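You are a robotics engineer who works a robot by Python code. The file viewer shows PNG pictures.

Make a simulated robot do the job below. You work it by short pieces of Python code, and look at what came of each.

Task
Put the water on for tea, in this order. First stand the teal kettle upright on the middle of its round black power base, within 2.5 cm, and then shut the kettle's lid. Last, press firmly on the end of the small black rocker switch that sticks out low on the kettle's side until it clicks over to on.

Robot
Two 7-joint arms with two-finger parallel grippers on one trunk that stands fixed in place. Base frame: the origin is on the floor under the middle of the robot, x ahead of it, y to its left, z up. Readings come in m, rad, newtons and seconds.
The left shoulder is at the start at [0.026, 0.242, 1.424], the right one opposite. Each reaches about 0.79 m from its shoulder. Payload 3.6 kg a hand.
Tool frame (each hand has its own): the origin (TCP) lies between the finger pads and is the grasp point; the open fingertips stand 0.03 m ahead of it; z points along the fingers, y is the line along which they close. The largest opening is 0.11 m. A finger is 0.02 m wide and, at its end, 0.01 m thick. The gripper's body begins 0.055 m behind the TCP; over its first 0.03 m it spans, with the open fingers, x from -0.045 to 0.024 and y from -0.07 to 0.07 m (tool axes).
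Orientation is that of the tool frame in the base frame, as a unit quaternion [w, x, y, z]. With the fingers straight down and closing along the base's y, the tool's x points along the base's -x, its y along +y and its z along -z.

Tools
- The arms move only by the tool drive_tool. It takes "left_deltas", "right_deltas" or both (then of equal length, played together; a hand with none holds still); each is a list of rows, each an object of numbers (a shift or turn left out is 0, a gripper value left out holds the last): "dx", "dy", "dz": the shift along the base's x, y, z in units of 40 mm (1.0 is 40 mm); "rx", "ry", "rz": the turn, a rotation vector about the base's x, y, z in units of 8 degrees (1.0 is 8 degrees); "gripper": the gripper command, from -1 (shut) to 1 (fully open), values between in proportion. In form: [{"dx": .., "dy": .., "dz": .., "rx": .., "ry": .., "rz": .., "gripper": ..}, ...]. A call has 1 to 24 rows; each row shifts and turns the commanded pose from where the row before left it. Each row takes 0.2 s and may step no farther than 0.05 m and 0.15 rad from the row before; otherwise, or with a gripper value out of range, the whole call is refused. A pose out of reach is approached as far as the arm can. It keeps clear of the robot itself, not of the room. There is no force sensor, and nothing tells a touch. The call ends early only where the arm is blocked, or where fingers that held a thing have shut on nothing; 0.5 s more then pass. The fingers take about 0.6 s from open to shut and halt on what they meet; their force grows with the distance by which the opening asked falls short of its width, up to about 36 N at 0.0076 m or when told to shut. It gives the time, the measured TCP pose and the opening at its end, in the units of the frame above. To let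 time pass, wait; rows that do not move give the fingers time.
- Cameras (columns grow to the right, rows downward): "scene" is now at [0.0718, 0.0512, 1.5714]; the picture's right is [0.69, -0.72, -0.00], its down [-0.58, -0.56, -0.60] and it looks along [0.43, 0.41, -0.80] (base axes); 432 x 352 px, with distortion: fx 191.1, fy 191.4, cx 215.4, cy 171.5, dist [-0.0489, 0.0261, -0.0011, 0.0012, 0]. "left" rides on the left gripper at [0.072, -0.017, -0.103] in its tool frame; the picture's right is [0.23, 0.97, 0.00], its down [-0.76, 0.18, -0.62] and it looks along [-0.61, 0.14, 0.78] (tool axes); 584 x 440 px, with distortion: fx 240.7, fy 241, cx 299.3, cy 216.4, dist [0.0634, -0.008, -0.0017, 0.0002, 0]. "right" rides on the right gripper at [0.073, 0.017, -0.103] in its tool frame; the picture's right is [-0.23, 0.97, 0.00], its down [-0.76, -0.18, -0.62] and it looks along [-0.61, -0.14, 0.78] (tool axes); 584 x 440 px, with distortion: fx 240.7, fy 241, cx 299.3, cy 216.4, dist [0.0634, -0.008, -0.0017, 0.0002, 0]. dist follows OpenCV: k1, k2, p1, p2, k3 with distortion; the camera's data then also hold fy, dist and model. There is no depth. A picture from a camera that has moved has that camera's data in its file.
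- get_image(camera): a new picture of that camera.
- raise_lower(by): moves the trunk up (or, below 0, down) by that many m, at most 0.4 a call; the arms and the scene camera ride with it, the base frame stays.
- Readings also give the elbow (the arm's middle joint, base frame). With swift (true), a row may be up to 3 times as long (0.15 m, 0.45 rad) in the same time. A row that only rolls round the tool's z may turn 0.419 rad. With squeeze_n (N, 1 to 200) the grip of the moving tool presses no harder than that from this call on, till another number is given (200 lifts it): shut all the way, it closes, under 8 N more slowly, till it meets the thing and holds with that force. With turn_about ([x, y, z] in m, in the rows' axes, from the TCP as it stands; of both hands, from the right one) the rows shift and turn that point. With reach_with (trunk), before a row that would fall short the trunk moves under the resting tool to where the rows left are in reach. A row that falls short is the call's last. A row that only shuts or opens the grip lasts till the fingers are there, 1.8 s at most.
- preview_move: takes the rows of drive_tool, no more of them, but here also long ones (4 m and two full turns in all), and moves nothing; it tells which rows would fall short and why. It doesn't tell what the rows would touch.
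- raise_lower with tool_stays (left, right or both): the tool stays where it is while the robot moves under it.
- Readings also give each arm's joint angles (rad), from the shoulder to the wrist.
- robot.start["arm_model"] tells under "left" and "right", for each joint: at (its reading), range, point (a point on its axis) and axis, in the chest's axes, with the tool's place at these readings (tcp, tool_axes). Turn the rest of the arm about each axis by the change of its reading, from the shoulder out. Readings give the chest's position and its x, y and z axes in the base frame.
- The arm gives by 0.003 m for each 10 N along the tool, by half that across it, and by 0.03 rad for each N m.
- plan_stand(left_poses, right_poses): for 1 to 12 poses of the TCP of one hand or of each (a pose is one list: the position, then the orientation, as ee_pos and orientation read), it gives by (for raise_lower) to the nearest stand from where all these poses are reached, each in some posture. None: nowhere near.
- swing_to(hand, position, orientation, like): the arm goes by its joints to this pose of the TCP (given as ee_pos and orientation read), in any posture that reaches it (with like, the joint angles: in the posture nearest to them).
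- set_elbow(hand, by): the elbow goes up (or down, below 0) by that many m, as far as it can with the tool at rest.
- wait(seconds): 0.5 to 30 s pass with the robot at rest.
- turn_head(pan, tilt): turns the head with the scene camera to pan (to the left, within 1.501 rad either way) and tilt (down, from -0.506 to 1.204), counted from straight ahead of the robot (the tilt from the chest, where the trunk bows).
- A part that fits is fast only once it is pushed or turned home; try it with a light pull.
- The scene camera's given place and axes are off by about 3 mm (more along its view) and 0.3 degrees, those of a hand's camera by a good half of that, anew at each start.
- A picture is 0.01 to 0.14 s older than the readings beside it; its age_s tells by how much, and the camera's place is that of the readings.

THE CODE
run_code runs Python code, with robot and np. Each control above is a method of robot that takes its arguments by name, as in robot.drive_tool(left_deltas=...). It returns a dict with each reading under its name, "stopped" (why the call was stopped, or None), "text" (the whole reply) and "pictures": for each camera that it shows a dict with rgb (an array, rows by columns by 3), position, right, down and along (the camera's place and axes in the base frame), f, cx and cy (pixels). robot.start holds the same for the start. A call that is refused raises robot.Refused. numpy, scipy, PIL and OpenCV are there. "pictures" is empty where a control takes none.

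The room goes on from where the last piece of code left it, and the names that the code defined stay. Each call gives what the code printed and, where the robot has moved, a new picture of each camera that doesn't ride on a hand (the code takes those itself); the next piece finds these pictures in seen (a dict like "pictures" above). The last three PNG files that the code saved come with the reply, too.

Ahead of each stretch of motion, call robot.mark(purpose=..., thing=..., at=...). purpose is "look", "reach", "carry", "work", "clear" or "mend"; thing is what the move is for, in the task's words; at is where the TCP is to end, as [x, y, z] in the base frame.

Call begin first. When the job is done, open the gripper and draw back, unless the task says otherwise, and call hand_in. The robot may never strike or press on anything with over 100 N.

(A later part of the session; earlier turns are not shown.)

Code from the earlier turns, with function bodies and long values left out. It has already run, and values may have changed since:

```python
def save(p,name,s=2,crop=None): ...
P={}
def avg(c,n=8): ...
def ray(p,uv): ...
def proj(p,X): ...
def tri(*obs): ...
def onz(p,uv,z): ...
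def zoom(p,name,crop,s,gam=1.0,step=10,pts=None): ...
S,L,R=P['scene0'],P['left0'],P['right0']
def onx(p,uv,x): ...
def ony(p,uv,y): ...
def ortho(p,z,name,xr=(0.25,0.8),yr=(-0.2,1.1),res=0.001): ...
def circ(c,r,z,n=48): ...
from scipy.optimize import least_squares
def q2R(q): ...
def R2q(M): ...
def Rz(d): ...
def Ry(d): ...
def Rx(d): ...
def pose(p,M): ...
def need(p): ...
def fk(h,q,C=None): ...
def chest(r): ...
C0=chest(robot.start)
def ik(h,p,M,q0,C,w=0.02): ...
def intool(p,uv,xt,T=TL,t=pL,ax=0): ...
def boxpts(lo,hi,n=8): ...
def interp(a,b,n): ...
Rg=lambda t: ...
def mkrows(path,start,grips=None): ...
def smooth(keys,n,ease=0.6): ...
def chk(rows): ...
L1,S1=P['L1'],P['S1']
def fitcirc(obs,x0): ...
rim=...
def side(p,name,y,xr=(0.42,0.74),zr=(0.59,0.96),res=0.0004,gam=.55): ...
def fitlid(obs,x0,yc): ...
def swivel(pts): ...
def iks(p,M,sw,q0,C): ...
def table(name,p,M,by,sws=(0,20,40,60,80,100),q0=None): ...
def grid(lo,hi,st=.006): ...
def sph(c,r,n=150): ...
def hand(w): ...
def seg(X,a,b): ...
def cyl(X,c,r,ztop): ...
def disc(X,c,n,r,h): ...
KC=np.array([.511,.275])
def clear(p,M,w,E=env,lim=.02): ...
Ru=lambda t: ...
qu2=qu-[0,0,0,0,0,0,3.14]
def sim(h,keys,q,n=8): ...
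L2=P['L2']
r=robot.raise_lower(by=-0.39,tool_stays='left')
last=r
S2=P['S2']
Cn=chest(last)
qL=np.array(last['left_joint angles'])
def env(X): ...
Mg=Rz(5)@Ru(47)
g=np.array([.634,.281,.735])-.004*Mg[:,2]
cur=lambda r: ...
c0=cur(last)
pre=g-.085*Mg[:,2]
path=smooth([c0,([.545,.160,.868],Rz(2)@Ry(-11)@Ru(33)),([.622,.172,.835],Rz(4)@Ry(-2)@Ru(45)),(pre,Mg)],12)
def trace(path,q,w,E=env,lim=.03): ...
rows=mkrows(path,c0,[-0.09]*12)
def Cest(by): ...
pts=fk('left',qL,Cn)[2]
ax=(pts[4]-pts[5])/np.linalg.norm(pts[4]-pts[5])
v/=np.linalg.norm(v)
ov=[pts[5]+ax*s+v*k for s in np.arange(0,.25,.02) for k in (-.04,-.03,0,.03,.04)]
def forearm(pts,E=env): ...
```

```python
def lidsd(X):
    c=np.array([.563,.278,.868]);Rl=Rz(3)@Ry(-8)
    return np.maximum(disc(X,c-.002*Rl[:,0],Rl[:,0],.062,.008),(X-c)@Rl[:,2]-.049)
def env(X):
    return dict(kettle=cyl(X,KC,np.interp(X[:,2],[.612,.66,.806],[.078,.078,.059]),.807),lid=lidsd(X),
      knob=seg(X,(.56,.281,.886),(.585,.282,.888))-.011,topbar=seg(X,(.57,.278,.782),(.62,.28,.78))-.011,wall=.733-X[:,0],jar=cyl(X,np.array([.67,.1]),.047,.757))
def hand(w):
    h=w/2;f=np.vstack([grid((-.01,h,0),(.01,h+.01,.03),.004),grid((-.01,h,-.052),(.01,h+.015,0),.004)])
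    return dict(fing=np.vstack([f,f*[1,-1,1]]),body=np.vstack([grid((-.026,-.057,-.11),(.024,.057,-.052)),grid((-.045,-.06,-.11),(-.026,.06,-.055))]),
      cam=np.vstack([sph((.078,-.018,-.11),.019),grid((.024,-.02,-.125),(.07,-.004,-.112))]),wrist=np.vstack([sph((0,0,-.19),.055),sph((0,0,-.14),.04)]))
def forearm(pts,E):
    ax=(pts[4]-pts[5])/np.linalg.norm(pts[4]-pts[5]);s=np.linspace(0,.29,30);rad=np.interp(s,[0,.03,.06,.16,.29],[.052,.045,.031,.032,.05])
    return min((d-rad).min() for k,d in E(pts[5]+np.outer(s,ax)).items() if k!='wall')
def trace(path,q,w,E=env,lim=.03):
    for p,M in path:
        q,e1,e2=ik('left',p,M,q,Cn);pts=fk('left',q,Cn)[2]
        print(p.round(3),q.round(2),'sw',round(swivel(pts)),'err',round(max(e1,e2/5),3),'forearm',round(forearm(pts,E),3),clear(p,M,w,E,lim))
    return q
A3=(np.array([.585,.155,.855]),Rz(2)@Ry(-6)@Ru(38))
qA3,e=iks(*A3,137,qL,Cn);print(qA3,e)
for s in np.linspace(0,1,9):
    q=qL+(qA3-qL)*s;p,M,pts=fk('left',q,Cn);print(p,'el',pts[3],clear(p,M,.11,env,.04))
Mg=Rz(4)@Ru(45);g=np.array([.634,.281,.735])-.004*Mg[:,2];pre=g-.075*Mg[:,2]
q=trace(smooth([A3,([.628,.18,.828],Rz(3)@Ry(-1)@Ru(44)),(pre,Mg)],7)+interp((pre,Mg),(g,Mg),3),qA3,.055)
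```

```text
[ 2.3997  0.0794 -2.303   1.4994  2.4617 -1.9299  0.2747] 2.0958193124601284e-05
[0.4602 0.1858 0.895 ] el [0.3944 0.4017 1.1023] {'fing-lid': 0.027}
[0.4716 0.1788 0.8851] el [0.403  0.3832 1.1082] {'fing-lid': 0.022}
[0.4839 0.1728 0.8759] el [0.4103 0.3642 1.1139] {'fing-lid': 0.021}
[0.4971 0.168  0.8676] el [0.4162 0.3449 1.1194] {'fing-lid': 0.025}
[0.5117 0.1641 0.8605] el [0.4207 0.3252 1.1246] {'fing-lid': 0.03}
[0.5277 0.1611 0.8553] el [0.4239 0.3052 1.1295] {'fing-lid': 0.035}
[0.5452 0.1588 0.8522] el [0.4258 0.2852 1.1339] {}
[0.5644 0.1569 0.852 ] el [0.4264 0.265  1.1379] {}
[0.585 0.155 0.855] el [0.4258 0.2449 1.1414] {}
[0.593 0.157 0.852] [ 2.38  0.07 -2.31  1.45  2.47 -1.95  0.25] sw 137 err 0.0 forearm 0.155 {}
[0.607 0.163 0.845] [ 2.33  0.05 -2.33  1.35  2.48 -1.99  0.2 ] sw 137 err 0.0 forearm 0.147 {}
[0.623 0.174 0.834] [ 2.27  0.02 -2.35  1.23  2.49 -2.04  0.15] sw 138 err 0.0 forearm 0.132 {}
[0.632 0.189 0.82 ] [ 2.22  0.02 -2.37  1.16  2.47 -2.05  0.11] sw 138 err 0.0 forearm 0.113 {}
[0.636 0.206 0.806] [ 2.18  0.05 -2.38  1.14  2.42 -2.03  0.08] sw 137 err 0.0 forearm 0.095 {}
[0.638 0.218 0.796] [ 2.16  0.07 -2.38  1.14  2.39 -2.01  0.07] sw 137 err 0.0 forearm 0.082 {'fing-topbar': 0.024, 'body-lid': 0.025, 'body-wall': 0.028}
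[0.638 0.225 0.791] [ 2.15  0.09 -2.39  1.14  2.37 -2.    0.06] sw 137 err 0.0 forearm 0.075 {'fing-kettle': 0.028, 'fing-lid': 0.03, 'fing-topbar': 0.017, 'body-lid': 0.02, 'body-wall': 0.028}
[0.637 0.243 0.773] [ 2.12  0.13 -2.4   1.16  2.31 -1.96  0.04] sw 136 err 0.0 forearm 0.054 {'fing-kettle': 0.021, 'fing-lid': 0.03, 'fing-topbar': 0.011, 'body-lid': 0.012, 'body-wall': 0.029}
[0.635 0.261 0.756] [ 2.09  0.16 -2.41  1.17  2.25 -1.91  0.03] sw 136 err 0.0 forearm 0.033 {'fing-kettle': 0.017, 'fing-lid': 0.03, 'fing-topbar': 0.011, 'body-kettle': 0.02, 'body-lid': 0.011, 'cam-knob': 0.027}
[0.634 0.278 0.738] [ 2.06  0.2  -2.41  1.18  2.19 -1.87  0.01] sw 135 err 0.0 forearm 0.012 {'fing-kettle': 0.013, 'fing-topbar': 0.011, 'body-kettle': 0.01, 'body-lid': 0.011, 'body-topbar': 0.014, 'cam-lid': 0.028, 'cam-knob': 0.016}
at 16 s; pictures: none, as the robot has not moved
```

```python
A3=(np.array([.61,.150,.855]),Rz(2)@Ry(-4)@Ru(40))
qA3,e=iks(*A3,144,qL,Cn);print(qA3,e)
for s in np.linspace(0,1,9):
    q=qL+(qA3-qL)*s;p,M,pts=fk('left',q,Cn);print(p,clear(p,M,.11,env,.04))
r=robot.swing_to(hand='left',position=[float(v) for v in A3[0]],orientation=R2q(A3[1]),like=[float(v) for v in qA3]);print(r['text']);last=r
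print(swivel(fk('left',r['left_joint angles'],chest(r))[2]))
P['L3']=avg('left');zoom(P['L3'],'a.png',(0,0,584,440),2,.7,20)
P['S3']=avg('scene');zoom(P['S3'],'b.png',(170,50,350,210),7,.6,10)
```

```text
[ 2.386  -0.0308 -2.4045  1.3118  2.5471 -1.9138  0.1227] 2.4183760612405842e-05
[0.4602 0.1858 0.895 ] {'fing-lid': 0.027}
[0.4735 0.1781 0.8822] {'fing-lid': 0.021}
[0.4877 0.1717 0.8704] {'fing-lid': 0.022}
[0.5033 0.1667 0.86  ] {'fing-lid': 0.028}
[0.5206 0.1629 0.8518] {'fing-lid': 0.034}
[0.54   0.16   0.8463] {}
[0.5614 0.1573 0.8445] {'fing-kettle': 0.039}
[0.5849 0.1543 0.8472] {}
[0.61  0.15  0.855] {}
clock: 18.2
left_ee_pos: [0.6094, 0.1498, 0.8543]
left_orientation: [-0.224, 0.644, 0.684, 0.26]
left_grip_width: 0.1098
left_joint angles: [2.379, -0.017, -2.381, 1.314, 2.543, -1.946, 0.145]
left_elbow: [0.4268, 0.2173, 1.1319]
right_ee_pos: [0.2407, -0.1997, 0.5145]
right_orientation: [0.0, 0.001, 1.0, -0.001]
right_grip_width: 0.1102
right_joint angles: [0.124, 0.785, -0.939, 2.197, 0.754, -1.703, 1.611]
right_elbow: [0.1042, -0.4466, 0.7756]
trunk travel left (down, up): [-0.132, 0.631]
chest position: [0.1225, -0.0008, 1.018]
chest axes: [[0.9415, 0.0, -0.3371], [0.0, 1.0, 0.0001], [0.3371, -0.0001, 0.9415]]
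head pan, tilt: [0.764, 0.934]
142.37331785287455
at 18 s; pictures: scene, a.png, b.png
```

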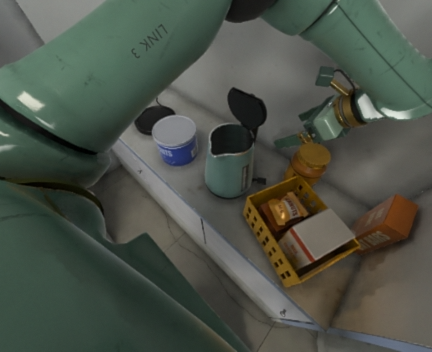

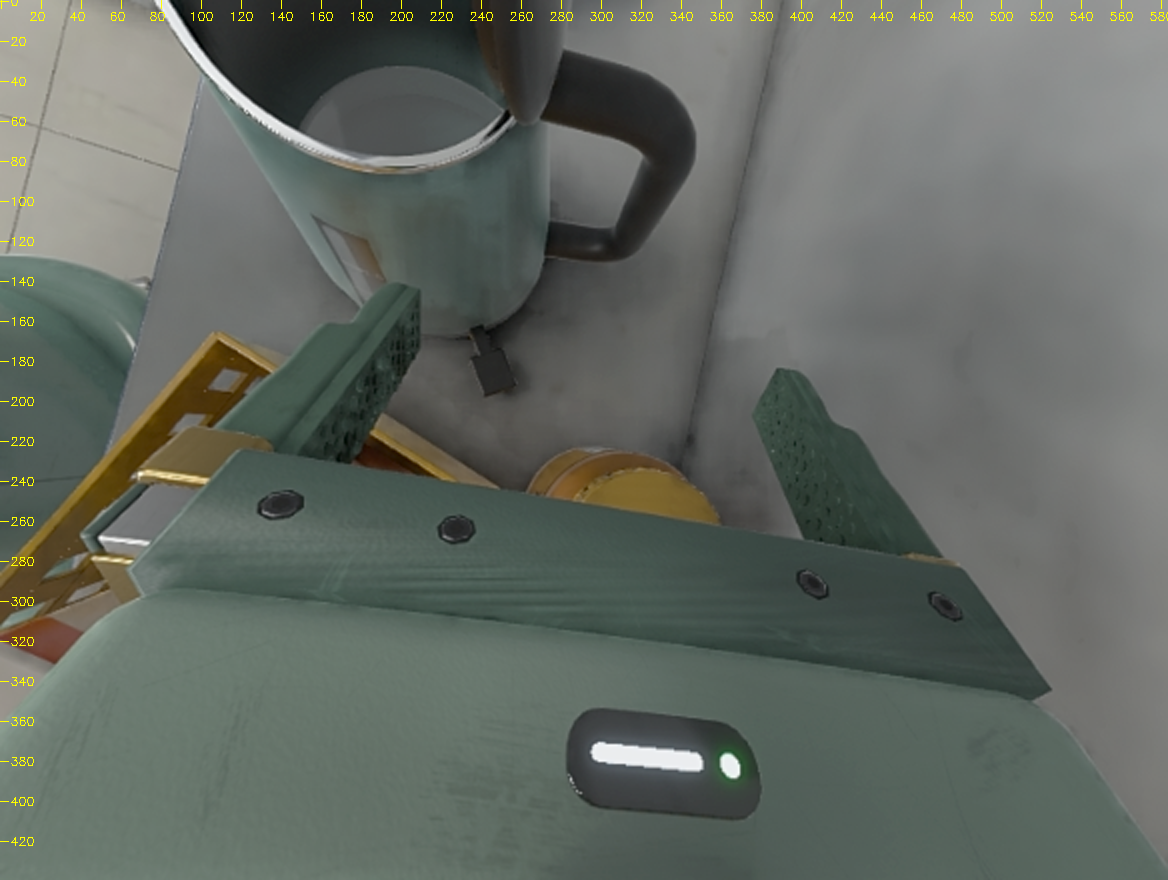

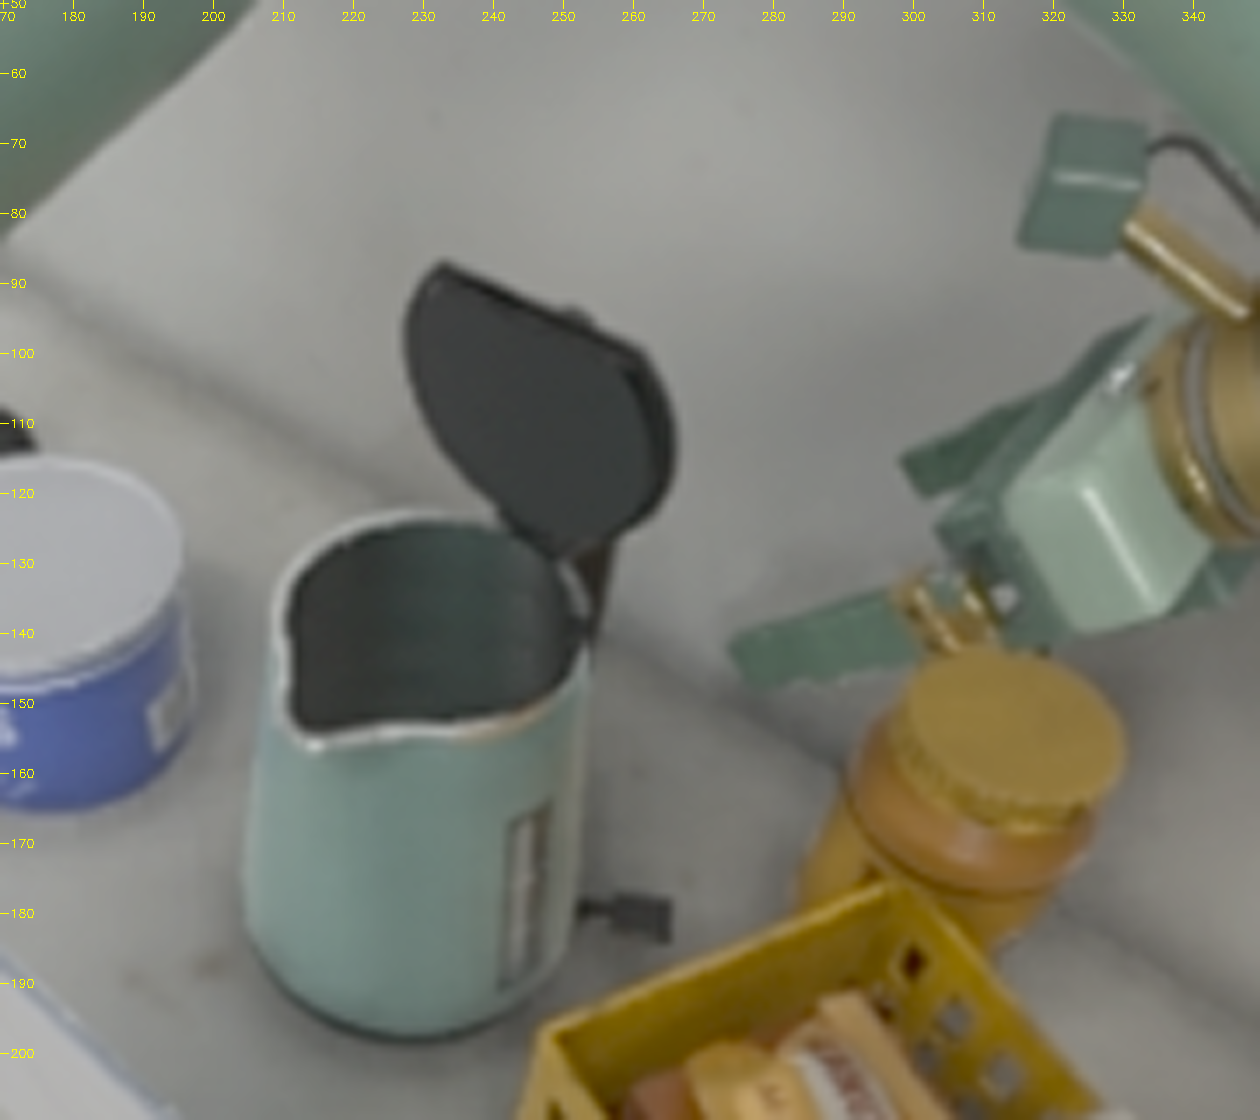

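```python
L3,S3=P['L3'],P['S3']
print(L3['position'])
rim3=rim+[(L3,[(100,32),(130,58),(160,75),(195,82),(230,75),(255,60)]),(L2,[(383,30),(388,65),(381,105),(360,137),(327,149),(300,143)])]
print('rim',fitcirc(rim3,[.515,.275,.8,.057]))
print('sw',tri((L2,(290,176.5)),(R,(382.5,183.5)),(L3,(240.5,197))),tri((L2,(302,171)),(R,(387.7,189.3)),(L3,(257.5,193))))
print('lid corners',tri((L2,(482,146)),(L1,(109,93.5)),(S3,(261,99))),onz(S3,(233,87),.915))
side(L3,'a.png',.281,xr=(.5,.72),zr=(.6,.84),res=.00025)
zoom(L3,'b.png',(215,0,375,215),5,.5,10)
hp=np.array([[.634,.281,z] for z in np.arange(.66,.78,.01)])
zoom(S3,'c.png',(220,80,290,160),12,.5,5,hp)
```

```text
[0.5854 0.1373 0.9796]
rim (array([0.5122, 0.2744, 0.8038, 0.0584]), np.float64(0.0038048447902332416))
sw (array([0.57  , 0.1627, 0.6324]), [np.float64(0.00025400139796530243), np.float64(0.000381411495143451), np.float64(0.00014061208899178101)]) (array([0.5912, 0.1748, 0.631 ]), [np.float64(0.00036143498783285), np.float64(0.0010855413592227286), np.float64(0.0010682500276562041)])
lid corners (array([0.554 , 0.2339, 0.9171]), [np.float64(0.0019156819456545013), np.float64(0.0011001065209875185), np.float64(0.0028647946635621574)]) [0.5557 0.3154 0.915 ]
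at 18 s; pictures: a.png, b.png, c.png
```

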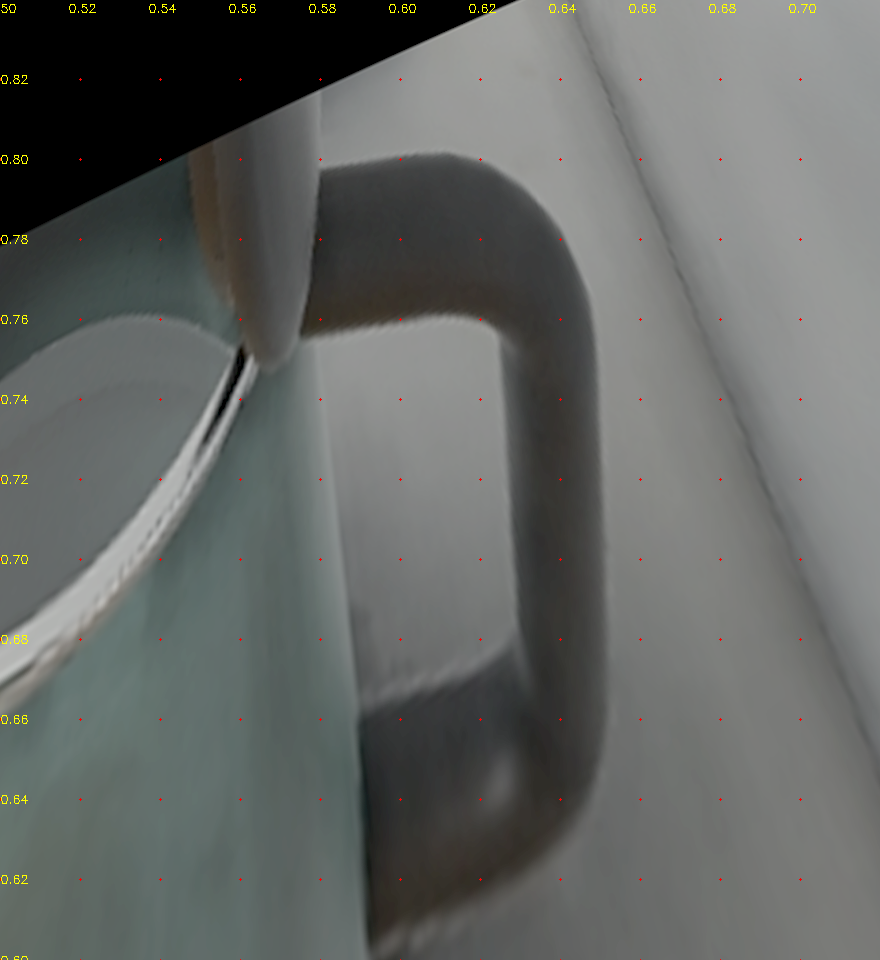

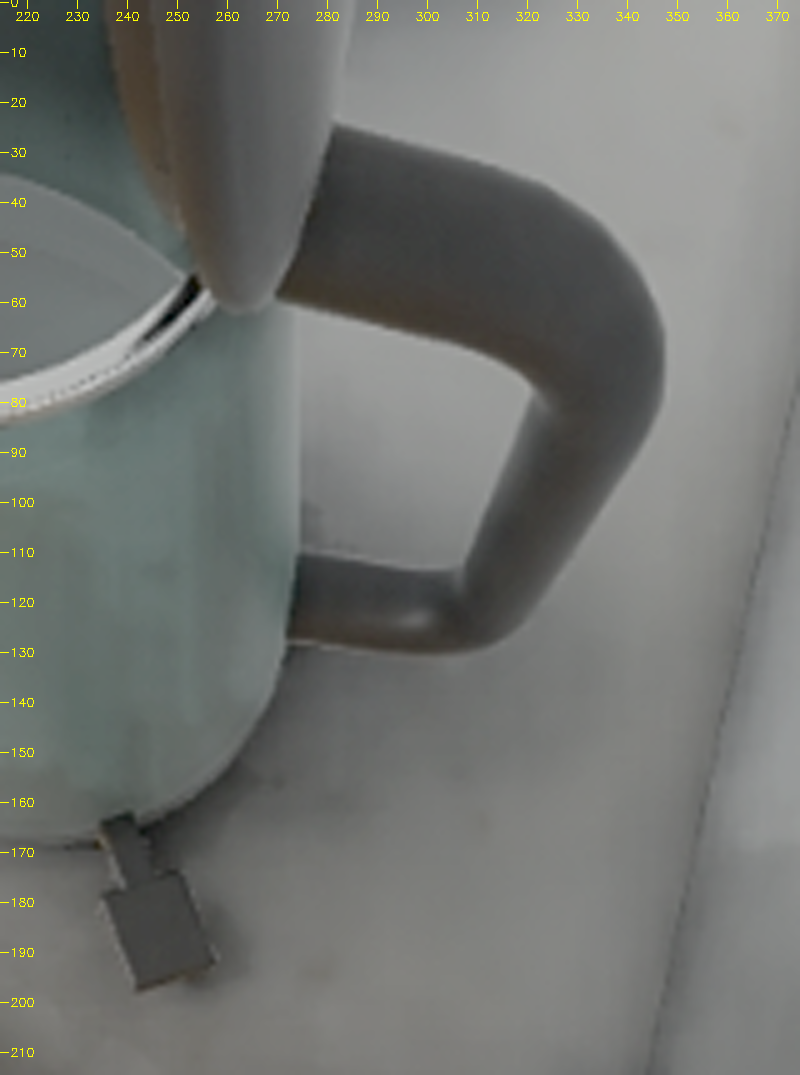

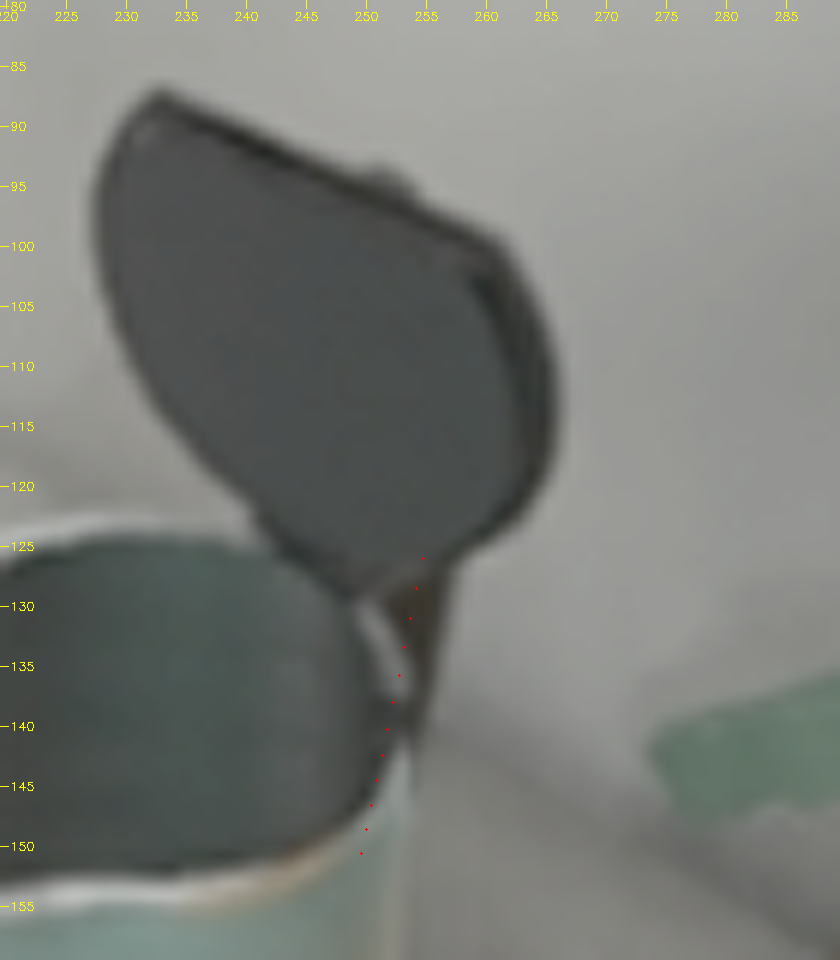

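```python
KC=np.array([.512,.2748])
def env(X):
    return dict(kettle=cyl(X,KC,np.interp(X[:,2],[.612,.64,.806],[.079,.079,.060]),.807),lid=lidsd(X-[.001,-.001,0]),
      knob=seg(X,(.56,.279,.886),(.585,.28,.888))-.011,topbar=seg(X,(.57,.278,.777),(.618,.281,.779))-.012,wall=.733-X[:,0],jar=cyl(X,np.array([.67,.1]),.047,.757))
Mg=Rz(2)@Ru(43);g=np.array([.638,.282,.733])-.004*Mg[:,2];pre=g-.06*Mg[:,2]
c0=cur(last);qL=np.array(last['left_joint angles']);Cn=chest(last)
path=smooth([c0,([.632,.195,.818],Rz(2)@Ry(-1)@Ru(42)),(pre,Mg)],8)
trace(path+interp((pre,Mg),(g,Mg),3),qL,.05)
rows=mkrows(path,c0,[-0.09]*8);pv=robot.preview_move(left_deltas=rows+mkrows(interp((pre,Mg),(g,Mg),3),(pre,Mg)))['text'];print(pv)
if 'every row' in pv:
    robot.mark(purpose='reach',thing='teal kettle',at=[float(v) for v in g])
    r=robot.drive_tool(left_deltas=rows);print(r['text']);last=r
    print(swivel(fk('left',r['left_joint angles'],chest(r))[2]))
    P['L4']=avg('left');zoom(P['L4'],'a.png',(0,0,584,440),2,.6,20,np.array([[.638,.282,z] for z in np.arange(.67,.76,.01)]))
    P['S4']=avg('scene');zoom(P['S4'],'b.png',(170,50,350,210),7,.6,10)
```

```text
[0.613 0.155 0.85 ] [ 2.36 -0.01 -2.38  1.31  2.53 -1.94  0.13] sw 142 err 0.0 forearm 0.159 {}
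[0.618 0.163 0.844] [ 2.34  0.   -2.39  1.29  2.51 -1.94  0.11] sw 142 err 0.0 forearm 0.15 {}
[0.625 0.177 0.833] [ 2.31  0.02 -2.4   1.26  2.48 -1.94  0.08] sw 141 err 0.0 forearm 0.134 {}
[0.632 0.194 0.819] [ 2.26  0.04 -2.42  1.22  2.45 -1.93  0.04] sw 140 err 0.0 forearm 0.115 {}
[0.636 0.211 0.805] [ 2.23  0.07 -2.43  1.21  2.4  -1.91  0.01] sw 140 err 0.0 forearm 0.096 {'fing-lid': 0.03, 'body-lid': 0.026}
[0.638 0.224 0.792] [ 2.2   0.09 -2.44  1.2   2.36 -1.89 -0.01] sw 140 err 0.0 forearm 0.08 {'fing-lid': 0.03, 'fing-topbar': 0.018, 'body-lid': 0.017}
[0.639 0.233 0.785] [ 2.19  0.11 -2.44  1.2   2.33 -1.87 -0.02] sw 139 err 0.0 forearm 0.071 {'fing-kettle': 0.029, 'fing-topbar': 0.012, 'body-lid': 0.012}
[0.64  0.238 0.78 ] [ 2.18  0.12 -2.44  1.2   2.32 -1.87 -0.03] sw 139 err 0.0 forearm 0.065 {'fing-kettle': 0.028, 'fing-lid': 0.03, 'fing-topbar': 0.01, 'body-lid': 0.01, 'body-wall': 0.03}
[0.639 0.252 0.765] [ 2.15  0.14 -2.45  1.21  2.27 -1.83 -0.04] sw 139 err 0.0 forearm 0.048 {'fing-kettle': 0.024, 'fing-lid': 0.03, 'fing-topbar': 0.01, 'body-kettle': 0.027, 'body-lid': 0.008}
[0.639 0.266 0.751] [ 2.12  0.17 -2.46  1.21  2.23 -1.8  -0.05] sw 139 err 0.0 forearm 0.031 {'fing-kettle': 0.021, 'fing-topbar': 0.01, 'body-kettle': 0.017, 'body-lid': 0.008, 'body-topbar': 0.029, 'cam-knob': 0.021}
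[0.638 0.279 0.736] [ 2.1   0.19 -2.47  1.2   2.18 -1.76 -0.07] sw 139 err 0.0 forearm 0.014 {'fing-kettle': 0.017, 'fing-topbar': 0.01, 'body-kettle': 0.01, 'body-lid': 0.008, 'body-topbar': 0.01, 'cam-knob': 0.016}
every row is in reach
clock: 20.3
left_ee_pos: [0.6377, 0.2393, 0.7802]
left_orientation: [-0.261, 0.647, 0.67, 0.255]
left_grip_width: 0.0499
left_joint angles: [2.059, 0.22, -2.185, 1.199, 2.211, -2.101, 0.106]
left_elbow: [0.4461, 0.2843, 1.0391]
right_ee_pos: [0.2408, -0.1997, 0.5145]
right_orientation: [0.0, 0.001, 1.0, -0.001]
right_grip_width: 0.1102
right_joint angles: [0.126, 0.784, -0.941, 2.192, 0.752, -1.698, 1.609]
right_elbow: [0.1074, -0.4454, 0.7774]
left joints allow a turn about the tool's z of: [3.491, -2.967]
trunk travel left (down, up): [-0.132, 0.631]
chest position: [0.1209, 0.0001, 1.0199]
chest axes: [[0.942, 0.0, -0.3357], [0.0, 1.0, 0.0001], [0.3357, -0.0001, 0.942]]
head pan, tilt: [0.764, 0.934]
122.8891313862871
at 20 s; pictures: scene, a.png, b.png
```

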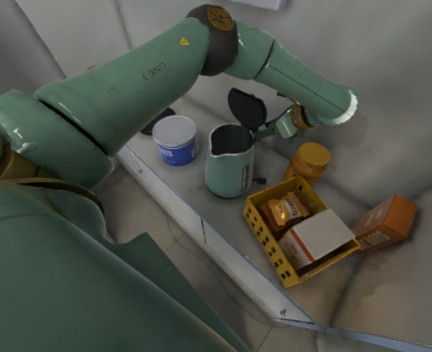

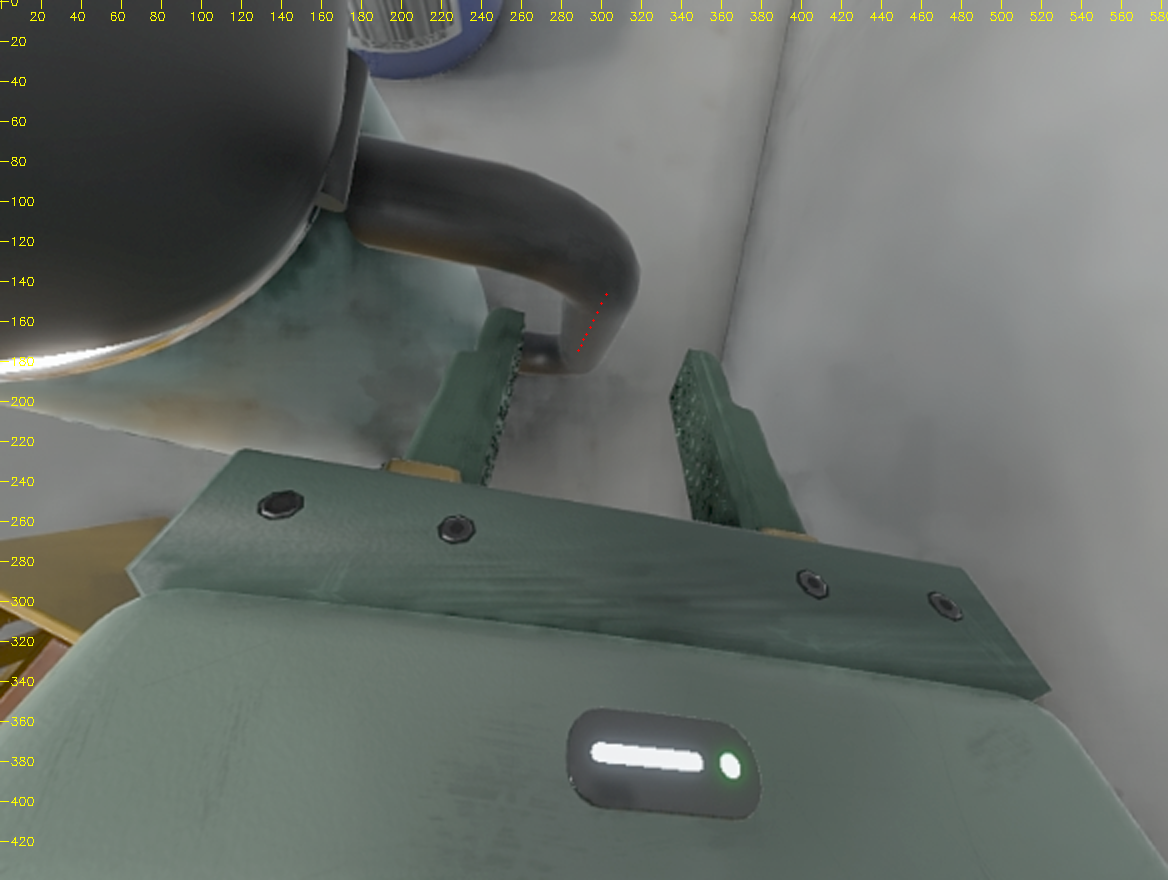

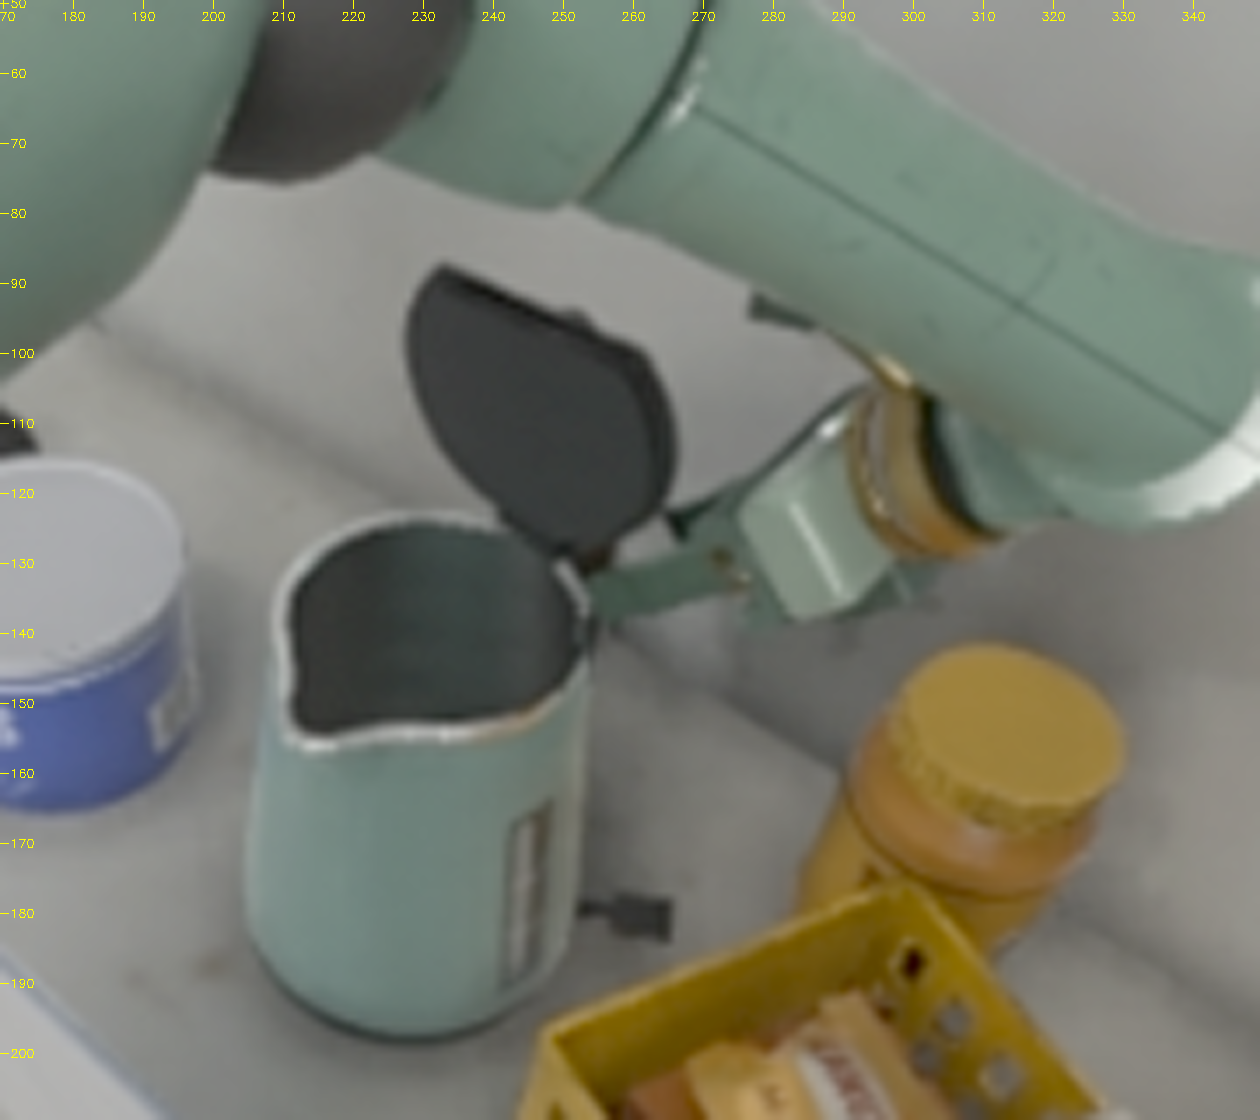

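```python
g=np.array([.638,.282,.735])-.008*Mg[:,2]
qL=np.array(last['left_joint angles'])
K0=np.array([KC[0],KC[1],.611])
def held(c,yaw,pitch=0):
    Rk=Rz(yaw)@Ry(pitch);return np.array(c)+Rk@(g-K0),Rk@Mg
def kenv(c,yaw):
    def E(X):
        e=env((X-np.array(c))@Rz(yaw)+K0);return {k:e[k] for k in ['kettle','lid','knob']}
    return E
for c,yaw,sws in [(K0,0,(143,136,130,123)),(K0+[0,0,.03],-5,(135,128,120)),(K0+[0,.01,.06],-15,(130,122,115)),(K0+[0,.02,.10],-25,(125,115,105)),(K0+[0,.035,.14],-35,(120,110,100)),(K0+[0,.12,.15],-45,(110,100,90)),(K0+[0,.25,.15],-55,(100,80,60))]:
    for sw in sws:
        q,e=iks(*held(c,yaw),sw,qL,Cn);pts=fk('left',q,Cn)[2];print(np.round(c,3),yaw,sw,q.round(2),round(e,3),pts[3].round(3),round(forearm(pts,kenv(c,yaw)),3))
print(clear(g,Mg,.05,env,.03))
```

```text
[0.512 0.275 0.611] 0 143 [ 2.13  0.16 -2.54  1.21  2.23 -1.71 -0.09] 0.0 [0.45  0.272 1.055] 0.023
[0.512 0.275 0.611] 0 136 [ 2.09  0.21 -2.43  1.21  2.17 -1.81 -0.04] 0.0 [0.449 0.286 1.044] 0.015
[0.512 0.275 0.611] 0 130 [ 2.05  0.25 -2.33  1.21  2.13 -1.89 -0.  ] 0.0 [0.449 0.297 1.033] 0.008
[0.512 0.275 0.611] 0 123 [ 2.    0.29 -2.21  1.21  2.08 -1.99  0.04] 0.0 [0.447 0.308 1.019] -0.001
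[0.512 0.275 0.641] -5 135 [ 2.17  0.23 -2.4   1.31  2.16 -1.83 -0.06] 0.0 [0.445 0.291 1.068] 0.013
[0.512 0.275 0.641] -5 128 [ 2.12  0.28 -2.29  1.31  2.11 -1.94 -0.01] 0.0 [0.445 0.304 1.054] 0.004
[0.512 0.275 0.641] -5 120 [ 2.05  0.33 -2.16  1.31  2.07 -2.06  0.05] 0.0 [0.444 0.317 1.036] -0.007
[0.512 0.285 0.671] -15 130 [ 2.23  0.29 -2.32  1.48  2.05 -1.87 -0.1 ] 0.0 [0.437 0.311 1.088] 0.009
[0.512 0.285 0.671] -15 122 [ 2.16  0.35 -2.19  1.48  2.02 -2.   -0.04] 0.0 [0.437 0.326 1.068] -0.002
[0.512 0.285 0.671] -15 115 [ 2.09  0.39 -2.07  1.48  2.   -2.13  0.01] 0.0 [0.437 0.336 1.049] -0.012
[0.512 0.295 0.711] -25 125 [ 2.3   0.38 -2.23  1.64  1.99 -1.93 -0.15] 0.0 [0.424 0.334 1.109] 0.005
[0.512 0.295 0.711] -25 115 [ 2.19  0.44 -2.06  1.64  1.98 -2.11 -0.09] 0.0 [0.427 0.351 1.079] -0.011
[0.512 0.295 0.711] -25 105 [ 2.06  0.49 -1.88  1.64  1.98 -2.31 -0.01] 0.0 [0.428 0.363 1.046] -0.024
[0.512 0.31  0.751] -35 120 [ 2.37  0.48 -2.14  1.8   1.94 -1.97 -0.25] 0.0 [0.407 0.362 1.124] 0.002
[0.512 0.31  0.751] -35 110 [ 2.23  0.54 -1.96  1.8   1.95 -2.18 -0.18] 0.0 [0.412 0.377 1.09 ] -0.011
[0.512 0.31  0.751] -35 100 [ 2.09  0.57 -1.77  1.8   1.98 -2.4  -0.1 ] 0.0 [0.415 0.386 1.054] -0.02
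[0.512 0.395 0.761] -45 110 [ 2.37  0.8  -2.07  2.    1.72 -1.94 -0.51] 0.0 [0.36  0.446 1.102] 0.015
[0.512 0.395 0.761] -45 100 [ 2.17  0.85 -1.83  2.    1.74 -2.13 -0.48] 0.0 [0.363 0.456 1.063] 0.007
[0.512 0.395 0.761] -45 90 [ 1.96  0.87 -1.56  2.    1.76 -2.34 -0.44] 0.0 [0.365 0.46  1.022] 0.004
[0.512 0.525 0.761] -55 100 [ 2.45  1.23 -2.13  2.07  1.44 -1.65 -1.09] 0.0 [0.26  0.526 1.064] 0.04
[0.512 0.525 0.761] -55 80 [ 1.55  1.24 -1.09  2.07  1.44 -1.98 -1.13] 0.0 [0.264 0.527 0.98 ] 0.039
[0.512 0.525 0.761] -55 60 [ 1.08  1.03 -0.45  2.07  1.43 -2.29 -1.19] 0.0 [0.276 0.501 0.901] 0.04
{'fing-kettle': 0.019, 'fing-topbar': 0.007, 'body-kettle': 0.011, 'body-lid': 0.006, 'body-topbar': 0.016, 'cam-knob': 0.014}
at 20 s; pictures: none, as the robot has not moved
```

```python
for by in [-.365,-.355,-.345]:
  for c,yaw,sws in [(K0,0,(140,120,105)),(K0+[0,0,.04],-5,(135,120,105)),(K0+[0.02,.02,.09],-12,(130,115,100)),(K0+[0.03,.035,.14],-18,(140,120,100)),(K0+[0.03,.12,.15],-30,(120,100))]:
    for sw in sws:
        q,e=iks(*held(c,yaw),sw,qL,Cest(by));pts=fk('left',q,Cest(by))[2];print(by,np.round(c,3),yaw,sw,q.round(2),round(e,3),pts[5].round(3),round(forearm(pts,kenv(c,yaw)),3))
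qg,e=iks(g,Mg,143,qL,Cn)
for s in np.linspace(0,1,7):
    q=qL+(qg-qL)*s;p,M,pts=fk('left',q,Cn);print(Mg.T@(p-g),round(forearm(pts,env),3),clear(p,M,.05,env,.015))
```

```text
-0.365 [0.512 0.275 0.611] 0 140 [ 1.84  0.08 -2.48  0.87  2.18 -1.72 -0.23] 0.0 [0.643 0.147 0.88 ] 0.021
-0.365 [0.512 0.275 0.611] 0 120 [ 1.73  0.18 -2.15  0.87  1.97 -1.93 -0.14] 0.0 [0.643 0.147 0.88 ] 0.005
-0.365 [0.512 0.275 0.611] 0 105 [ 1.64  0.23 -1.89  0.87  1.81 -2.09 -0.09] 0.0 [0.643 0.147 0.88 ] -0.009
-0.365 [0.512 0.275 0.651] -5 135 [ 1.94  0.15 -2.4   1.05  2.12 -1.79 -0.19] 0.0 [0.631 0.136 0.92 ] 0.016
-0.365 [0.512 0.275 0.651] -5 120 [ 1.84  0.23 -2.15  1.05  1.99 -1.97 -0.11] 0.0 [0.631 0.136 0.92 ] 0.001
-0.365 [0.512 0.275 0.651] -5 105 [ 1.72  0.28 -1.89  1.05  1.87 -2.17 -0.05] 0.0 [0.631 0.136 0.92 ] -0.015
-0.365 [0.532 0.295 0.701] -12 130 [ 2.02  0.22 -2.3   1.12  2.04 -1.83 -0.29] 0.0 [0.633 0.143 0.97 ] 0.014
-0.365 [0.532 0.295 0.701] -12 115 [ 1.9   0.29 -2.05  1.12  1.93 -2.03 -0.22] 0.0 [0.633 0.143 0.97 ] -0.002
-0.365 [0.532 0.295 0.701] -12 100 [ 1.77  0.34 -1.78  1.12  1.82 -2.24 -0.16] 0.0 [0.633 0.143 0.97 ] -0.014
-0.365 [0.542 0.31  0.751] -18 140 [ 2.2   0.19 -2.46  1.21  2.11 -1.69 -0.45] 0.0 [0.627 0.148 1.02 ] 0.026
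-0.365 [0.542 0.31  0.751] -18 120 [ 2.05  0.32 -2.13  1.21  1.96 -1.97 -0.34] 0.0 [0.627 0.148 1.02 ] 0.006
-0.365 [0.542 0.31  0.751] -18 100 [ 1.87  0.39 -1.77  1.21  1.84 -2.26 -0.25] 0.0 [0.627 0.148 1.02 ] -0.009
-0.365 [0.542 0.395 0.761] -30 120 [ 2.16  0.55 -2.2   1.48  1.75 -1.76 -0.56] 0.0 [0.591 0.219 1.03 ] 0.026
-0.365 [0.542 0.395 0.761] -30 100 [ 1.92  0.64 -1.79  1.48  1.65 -2.06 -0.52] 0.0 [0.591 0.219 1.03 ] 0.012
-0.355 [0.512 0.275 0.611] 0 140 [ 1.76  0.05 -2.48  0.75  2.18 -1.71 -0.28] 0.0 [0.643 0.147 0.88 ] 0.022
-0.355 [0.512 0.275 0.611] 0 120 [ 1.67  0.14 -2.15  0.75  1.95 -1.89 -0.21] 0.0 [0.643 0.147 0.88 ] 0.008
-0.355 [0.512 0.275 0.611] 0 105 [ 1.58  0.18 -1.89  0.75  1.77 -2.03 -0.17] 0.0 [0.643 0.147 0.88 ] -0.003
-0.355 [0.512 0.275 0.651] -5 135 [ 1.87  0.12 -2.4   0.96  2.11 -1.77 -0.23] 0.0 [0.631 0.136 0.92 ] 0.017
-0.355 [0.512 0.275 0.651] -5 120 [ 1.78  0.2  -2.15  0.96  1.96 -1.94 -0.17] 0.0 [0.631 0.136 0.92 ] 0.004
-0.355 [0.512 0.275 0.651] -5 105 [ 1.68  0.25 -1.89  0.96  1.83 -2.12 -0.11] 0.0 [0.631 0.136 0.92 ] -0.011
-0.355 [0.532 0.295 0.701] -12 130 [ 1.96  0.19 -2.3   1.05  2.03 -1.81 -0.33] 0.0 [0.633 0.143 0.97 ] 0.016
-0.355 [0.532 0.295 0.701] -12 115 [ 1.85  0.26 -2.05  1.05  1.9  -2.   -0.27] 0.0 [0.633 0.143 0.97 ] 0.001
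-0.355 [0.532 0.295 0.701] -12 100 [ 1.73  0.31 -1.78  1.05  1.77 -2.19 -0.22] 0.0 [0.633 0.143 0.97 ] -0.009
-0.355 [0.542 0.31  0.751] -18 140 [ 2.14  0.17 -2.46  1.15  2.1  -1.67 -0.47] 0.0 [0.627 0.148 1.02 ] 0.028
-0.355 [0.542 0.31  0.751] -18 120 [ 2.    0.29 -2.13  1.15  1.94 -1.94 -0.37] 0.0 [0.627 0.148 1.02 ] 0.009
-0.355 [0.542 0.31  0.751] -18 100 [ 1.82  0.36 -1.77  1.15  1.8  -2.21 -0.3 ] 0.0 [0.627 0.148 1.02 ] -0.005
-0.355 [0.542 0.395 0.761] -30 120 [ 2.11  0.53 -2.19  1.43  1.73 -1.74 -0.58] 0.0 [0.591 0.219 1.03 ] 0.028
-0.355 [0.542 0.395 0.761] -30 100 [ 1.87  0.62 -1.79  1.43  1.62 -2.03 -0.55] 0.0 [0.591 0.219 1.03 ] 0.014
-0.345 [0.512 0.275 0.611] 0 140 [ 1.68  0.02 -2.48  0.62  2.19 -1.71 -0.35] 0.0 [0.643 0.147 0.88 ] 0.023
-0.345 [0.512 0.275 0.611] 0 120 [ 1.6   0.09 -2.15  0.62  1.93 -1.86 -0.29] 0.0 [0.643 0.147 0.88 ] 0.012
-0.345 [0.512 0.275 0.611] 0 105 [ 1.53  0.12 -1.89  0.62  1.73 -1.97 -0.26] 0.0 [0.643 0.147 0.88 ] 0.003
-0.345 [0.512 0.275 0.651] -5 135 [ 1.81  0.1  -2.4   0.88  2.1  -1.76 -0.28] 0.0 [0.631 0.136 0.92 ] 0.019
-0.345 [0.512 0.275 0.651] -5 120 [ 1.73  0.16 -2.15  0.88  1.94 -1.91 -0.22] 0.0 [0.631 0.136 0.92 ] 0.006
-0.345 [0.512 0.275 0.651] -5 105 [ 1.63  0.21 -1.89  0.88  1.79 -2.07 -0.17] 0.0 [0.631 0.136 0.92 ] -0.006
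-0.345 [0.532 0.295 0.701] -12 130 [ 1.9   0.17 -2.3   0.97  2.01 -1.79 -0.37] 0.0 [0.633 0.143 0.97 ] 0.018
-0.345 [0.532 0.295 0.701] -12 115 [ 1.8   0.24 -2.05  0.97  1.87 -1.97 -0.31] 0.0 [0.633 0.143 0.97 ] 0.005
-0.345 [0.532 0.295 0.701] -12 100 [ 1.69  0.28 -1.79  0.97  1.73 -2.14 -0.27] 0.0 [0.633 0.143 0.97 ] -0.005
-0.345 [0.542 0.31  0.751] -18 140 [ 2.08  0.16 -2.46  1.09  2.09 -1.66 -0.5 ] 0.0 [0.627 0.148 1.02 ] 0.029
-0.345 [0.542 0.31  0.751] -18 120 [ 1.95  0.27 -2.13  1.09  1.92 -1.91 -0.41] 0.0 [0.627 0.148 1.02 ] 0.011
-0.345 [0.542 0.31  0.751] -18 100 [ 1.78  0.34 -1.77  1.09  1.75 -2.17 -0.34] 0.0 [0.627 0.148 1.02 ] -0.002
-0.345 [0.542 0.395 0.761] -30 120 [ 2.05  0.51 -2.19  1.39  1.71 -1.71 -0.6 ] 0.0 [0.591 0.219 1.03 ] 0.03
-0.345 [0.542 0.395 0.761] -30 100 [ 1.82  0.6  -1.79  1.39  1.58 -1.99 -0.58] 0.0 [0.591 0.219 1.03 ] 0.017
[-0.0027  0.0005 -0.0538] 0.042 {'fing-topbar': 0.01, 'body-lid': 0.01}
[-0.0047 -0.0009 -0.0451] 0.04 {'fing-topbar': 0.012, 'body-lid': 0.01}
[-0.0058 -0.0018 -0.0361] 0.037 {'fing-topbar': 0.013, 'body-lid': 0.01}
[-0.0059 -0.0021 -0.0271] 0.033 {'fing-topbar': 0.013, 'body-lid': 0.01}
[-0.005 -0.002 -0.018] 0.03 {'fing-topbar': 0.012, 'body-lid': 0.009}
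[-0.003  -0.0012 -0.009 ] 0.026 {'fing-topbar': 0.01, 'body-kettle': 0.013, 'body-lid': 0.008}
[ 0. -0. -0.] 0.023 {'fing-topbar': 0.007, 'body-kettle': 0.011, 'body-lid': 0.006, 'cam-knob': 0.014}
at 20 s; pictures: none, as the robot has not moved
```

```python
obs=[(L1,[(109,92),(113,66),(125,44),(142,29),(156,26.5),(170,30)]),(L2,[(482,146),(460,161),(430,168),(405,162),(392,146)]),(S3,[(232.5,86.8),(228,93),(227.3,100),(230,110),(236,118),(261,99),(265,107),(265.8,115),(262,123)]),(L3,[(263,62)])]
def f(x):
    c=x[:3];Rl=Rz(x[4])@Ry(x[5]);out=[]
    for p,uvs in obs:
        for uv in uvs:
            o,d=ray(p,uv);t0=(c-o)@d;X=o+np.outer(t0+np.linspace(-.08,.08,800),d);out.append(disc(X,c,Rl[:,0],x[3],.003).min())
    return out+[(x[4]-2.5)*.001]
s=least_squares(f,[.564,.277,.87,.055,2.5,-9],x_scale=[.01,.01,.01,.01,5,5],diff_step=1e-3);print(s.x,np.abs(s.fun).max())
LID=s.x.copy()
def lidsd(X):
    c=LID[:3];Rl=Rz(LID[4])@Ry(LID[5])
    return np.maximum(np.minimum(disc(X,c,Rl[:,0],LID[3],.004),disc(X,c-.002*Rl[:,0],Rl[:,0],LID[3]-.008,.011)),(X-c)@Rl[:,2]-(.918-c[2]))
def env(X):
    return dict(kettle=cyl(X,KC,np.interp(X[:,2],[.612,.64,.806],[.079,.079,.060]),.807),lid=lidsd(X),
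      knob=seg(X,(.56,.279,.886),(.585,.28,.888))-.011,topbar=seg(X,(.57,.278,.777),(.618,.281,.779))-.012,wall=.733-X[:,0],jar=cyl(X,np.array([.67,.1]),.047,.757))
for by in [-.405,-.375,-.36,-.35]:
  for t,zg in [(43,.735),(50,.738),(56,.74),(62,.741)]:
    for yaw in [2]:
      M=Rz(yaw)@Ru(t);p=np.array([.638,.282,zg])-(.024-.01/np.tan(np.radians(t))-.003)*M[:,2];o=[]
      for sw in (123,114):
        q,e=iks(p,M,sw,qL,Cest(by));o.append(round(forearm(fk('left',q,Cest(by))[2],kenv(K0,0)),3))
      print(by,t,yaw,q.round(2),round(e,3),o)
```

```text
[  0.5638   0.2768   0.8708   0.0594   0.9582 -11.3685] 0.0029503427485143463
-0.405 43 2 [ 1.92  0.33 -2.06  1.2   2.04 -2.13  0.1 ] 0.0 [np.float64(0.002), np.float64(-0.01)]
-0.405 50 2 [ 1.89  0.27 -2.06  1.14  2.06 -2.28  0.19] 0.0 [np.float64(0.003), np.float64(-0.009)]
-0.405 56 2 [ 1.85  0.22 -2.06  1.09  2.09 -2.42  0.27] 0.0 [np.float64(0.003), np.float64(-0.01)]
-0.405 62 2 [ 1.81  0.17 -2.07  1.02  2.12 -2.55  0.35] 0.0 [np.float64(0.002), np.float64(-0.009)]
-0.375 43 2 [ 1.76  0.24 -2.05  0.96  1.94 -2.03 -0.05] 0.0 [np.float64(0.007), np.float64(-0.002)]
-0.375 50 2 [ 1.72  0.17 -2.05  0.89  1.94 -2.16  0.01] 0.0 [np.float64(0.012), np.float64(0.003)]
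-0.375 56 2 [ 1.68  0.11 -2.06  0.81  1.93 -2.26  0.05] 0.0 [np.float64(0.016), np.float64(0.008)]
-0.375 62 2 [ 1.63  0.05 -2.07  0.7   1.9  -2.34  0.06] 0.0 [np.float64(0.022), np.float64(0.017)]
-0.36 43 2 [ 1.67  0.18 -2.05  0.81  1.9  -1.98 -0.15] 0.0 [np.float64(0.011), np.float64(0.004)]
-0.36 50 2 [ 1.63  0.1  -2.05  0.72  1.87 -2.08 -0.11] 0.0 [np.float64(0.018), np.float64(0.012)]
-0.36 56 2 [ 1.58  0.03 -2.06  0.6   1.84 -2.15 -0.1 ] 0.0 [np.float64(0.026), np.float64(0.021)]
-0.36 62 2 [ 1.51 -0.08 -2.07  0.39  1.76 -2.17 -0.17] 0.0 [np.float64(0.04), np.float64(0.037)]
-0.35 43 2 [ 1.61  0.13 -2.04  0.69  1.87 -1.93 -0.23] 0.0 [np.float64(0.014), np.float64(0.009)]
-0.35 50 2 [ 1.56  0.04 -2.05  0.56  1.83 -2.02 -0.22] 0.0 [np.float64(0.024), np.float64(0.019)]
-0.35 56 2 [ 1.49 -0.08 -2.06  0.34  1.75 -2.04 -0.28] 0.0 [np.float64(0.038), np.float64(0.036)]
-0.35 62 2 [ 1.43 -0.15 -2.03  0.2   1.62 -2.05 -0.32] 0.028 [np.float64(0.051), np.float64(0.05)]
at 20 s; pictures: none, as the robot has not moved
```

```python
Mg=Rz(2)@Ru(54);g=np.array([.638,.282,.739])-.011*Mg[:,2]
print(g,clear(g,Mg,.05,env,.03))
for by in [-.36,-.35]:
  for c,yaw in [(K0,0),(K0+[0.005,0,.04],-2),(K0+[0.025,.01,.08],-10),(K0+[0.04,.025,.12],-18),(K0+[0.045,.04,.145],-22),(K0+[0.045,.08,.15],-27),(K0+[0.04,.14,.15],-35)]:
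    o=[]
    for sw in (123,114,105):
        q,e=iks(*held(c,yaw),sw,qL,Cest(by));pts=fk('left',q,Cest(by))[2];o.append(float(round(forearm(pts,kenv(c,yaw)),3)))
        if sw==123:qq=q
    print(by,np.round(c,3),yaw,qq.round(2),round(e,3),pts[5].round(3),o,clear(*held(c,yaw),.025,lambda X:dict(wall=.733-X[:,0]),.04))
```

```text
[0.6383 0.2731 0.7455] {'fing-kettle': 0.019, 'fing-topbar': 0.009, 'body-kettle': 0.016, 'body-lid': 0.023, 'body-topbar': 0.028, 'body-jar': 0.02, 'cam-lid': 0.029}
-0.36 [0.512 0.275 0.611] 0 [ 1.64  0.03 -2.21  0.64  1.95 -2.05 -0.13] 0.0 [0.644 0.119 0.857] [0.021, 0.015, 0.011] {'body-wall': 0.031, 'wrist-wall': 0.034}
-0.36 [0.517 0.275 0.651] -2 [ 1.74  0.08 -2.2   0.79  2.   -2.12 -0.08] 0.0 [0.643 0.115 0.897] [0.014, 0.007, 0.003] {'body-wall': 0.03, 'wrist-wall': 0.035}
-0.36 [0.537 0.285 0.691] -10 [ 1.84  0.12 -2.19  0.92  1.94 -2.09 -0.17] 0.0 [0.64  0.109 0.937] [0.02, 0.014, 0.009] {'body-wall': 0.019, 'wrist-wall': 0.039}
-0.36 [0.552 0.3   0.731] -18 [ 1.95  0.18 -2.17  1.07  1.88 -2.05 -0.26] 0.0 [0.629 0.111 0.977] [0.027, 0.02, 0.016] {'fing-wall': 0.031, 'body-wall': 0.014}
-0.36 [0.557 0.315 0.756] -22 [ 2.02  0.24 -2.17  1.17  1.85 -2.02 -0.31] 0.0 [0.621 0.121 1.002] [0.031, 0.024, 0.02] {'fing-wall': 0.028, 'body-wall': 0.016}
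-0.36 [0.557 0.355 0.761] -27 [ 2.07  0.36 -2.2   1.33  1.74 -1.93 -0.38] 0.0 [0.604 0.157 1.007] [0.038, 0.032, 0.028] {'fing-wall': 0.031, 'body-wall': 0.024}
-0.36 [0.552 0.415 0.761] -35 [ 2.15  0.54 -2.27  1.55  1.55 -1.78 -0.48] 0.0 [0.571 0.212 1.007] [0.051, 0.045, 0.041] {}
-0.35 [0.512 0.275 0.611] 0 [ 1.54 -0.04 -2.21  0.43  1.91 -1.99 -0.26] 0.0 [0.644 0.119 0.857] [0.03, 0.027, 0.024] {'body-wall': 0.031, 'wrist-wall': 0.034}
-0.35 [0.517 0.275 0.651] -2 [ 1.67  0.04 -2.2   0.67  1.96 -2.08 -0.16] 0.0 [0.643 0.115 0.897] [0.02, 0.015, 0.011] {'body-wall': 0.03, 'wrist-wall': 0.035}
-0.35 [0.537 0.285 0.691] -10 [ 1.78  0.08 -2.19  0.82  1.91 -2.05 -0.23] 0.0 [0.64  0.109 0.937] [0.025, 0.02, 0.016] {'body-wall': 0.019, 'wrist-wall': 0.039}
-0.35 [0.552 0.3   0.731] -18 [ 1.89  0.15 -2.18  1.    1.85 -2.01 -0.31] 0.0 [0.629 0.111 0.977] [0.031, 0.025, 0.021] {'fing-wall': 0.031, 'body-wall': 0.014}
-0.35 [0.557 0.315 0.756] -22 [ 1.96  0.21 -2.17  1.11  1.82 -1.99 -0.35] 0.0 [0.621 0.121 1.002] [0.034, 0.028, 0.024] {'fing-wall': 0.028, 'body-wall': 0.016}
-0.35 [0.557 0.355 0.761] -27 [ 2.01  0.34 -2.2   1.28  1.71 -1.9  -0.4 ] 0.0 [0.604 0.157 1.007] [0.041, 0.035, 0.031] {'fing-wall': 0.031, 'body-wall': 0.024}
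-0.35 [0.552 0.415 0.761] -35 [ 2.09  0.52 -2.26  1.51  1.53 -1.75 -0.5 ] 0.0 [0.571 0.212 1.007] [0.053, 0.047, 0.044] {}
at 20 s; pictures: none, as the robot has not moved
```

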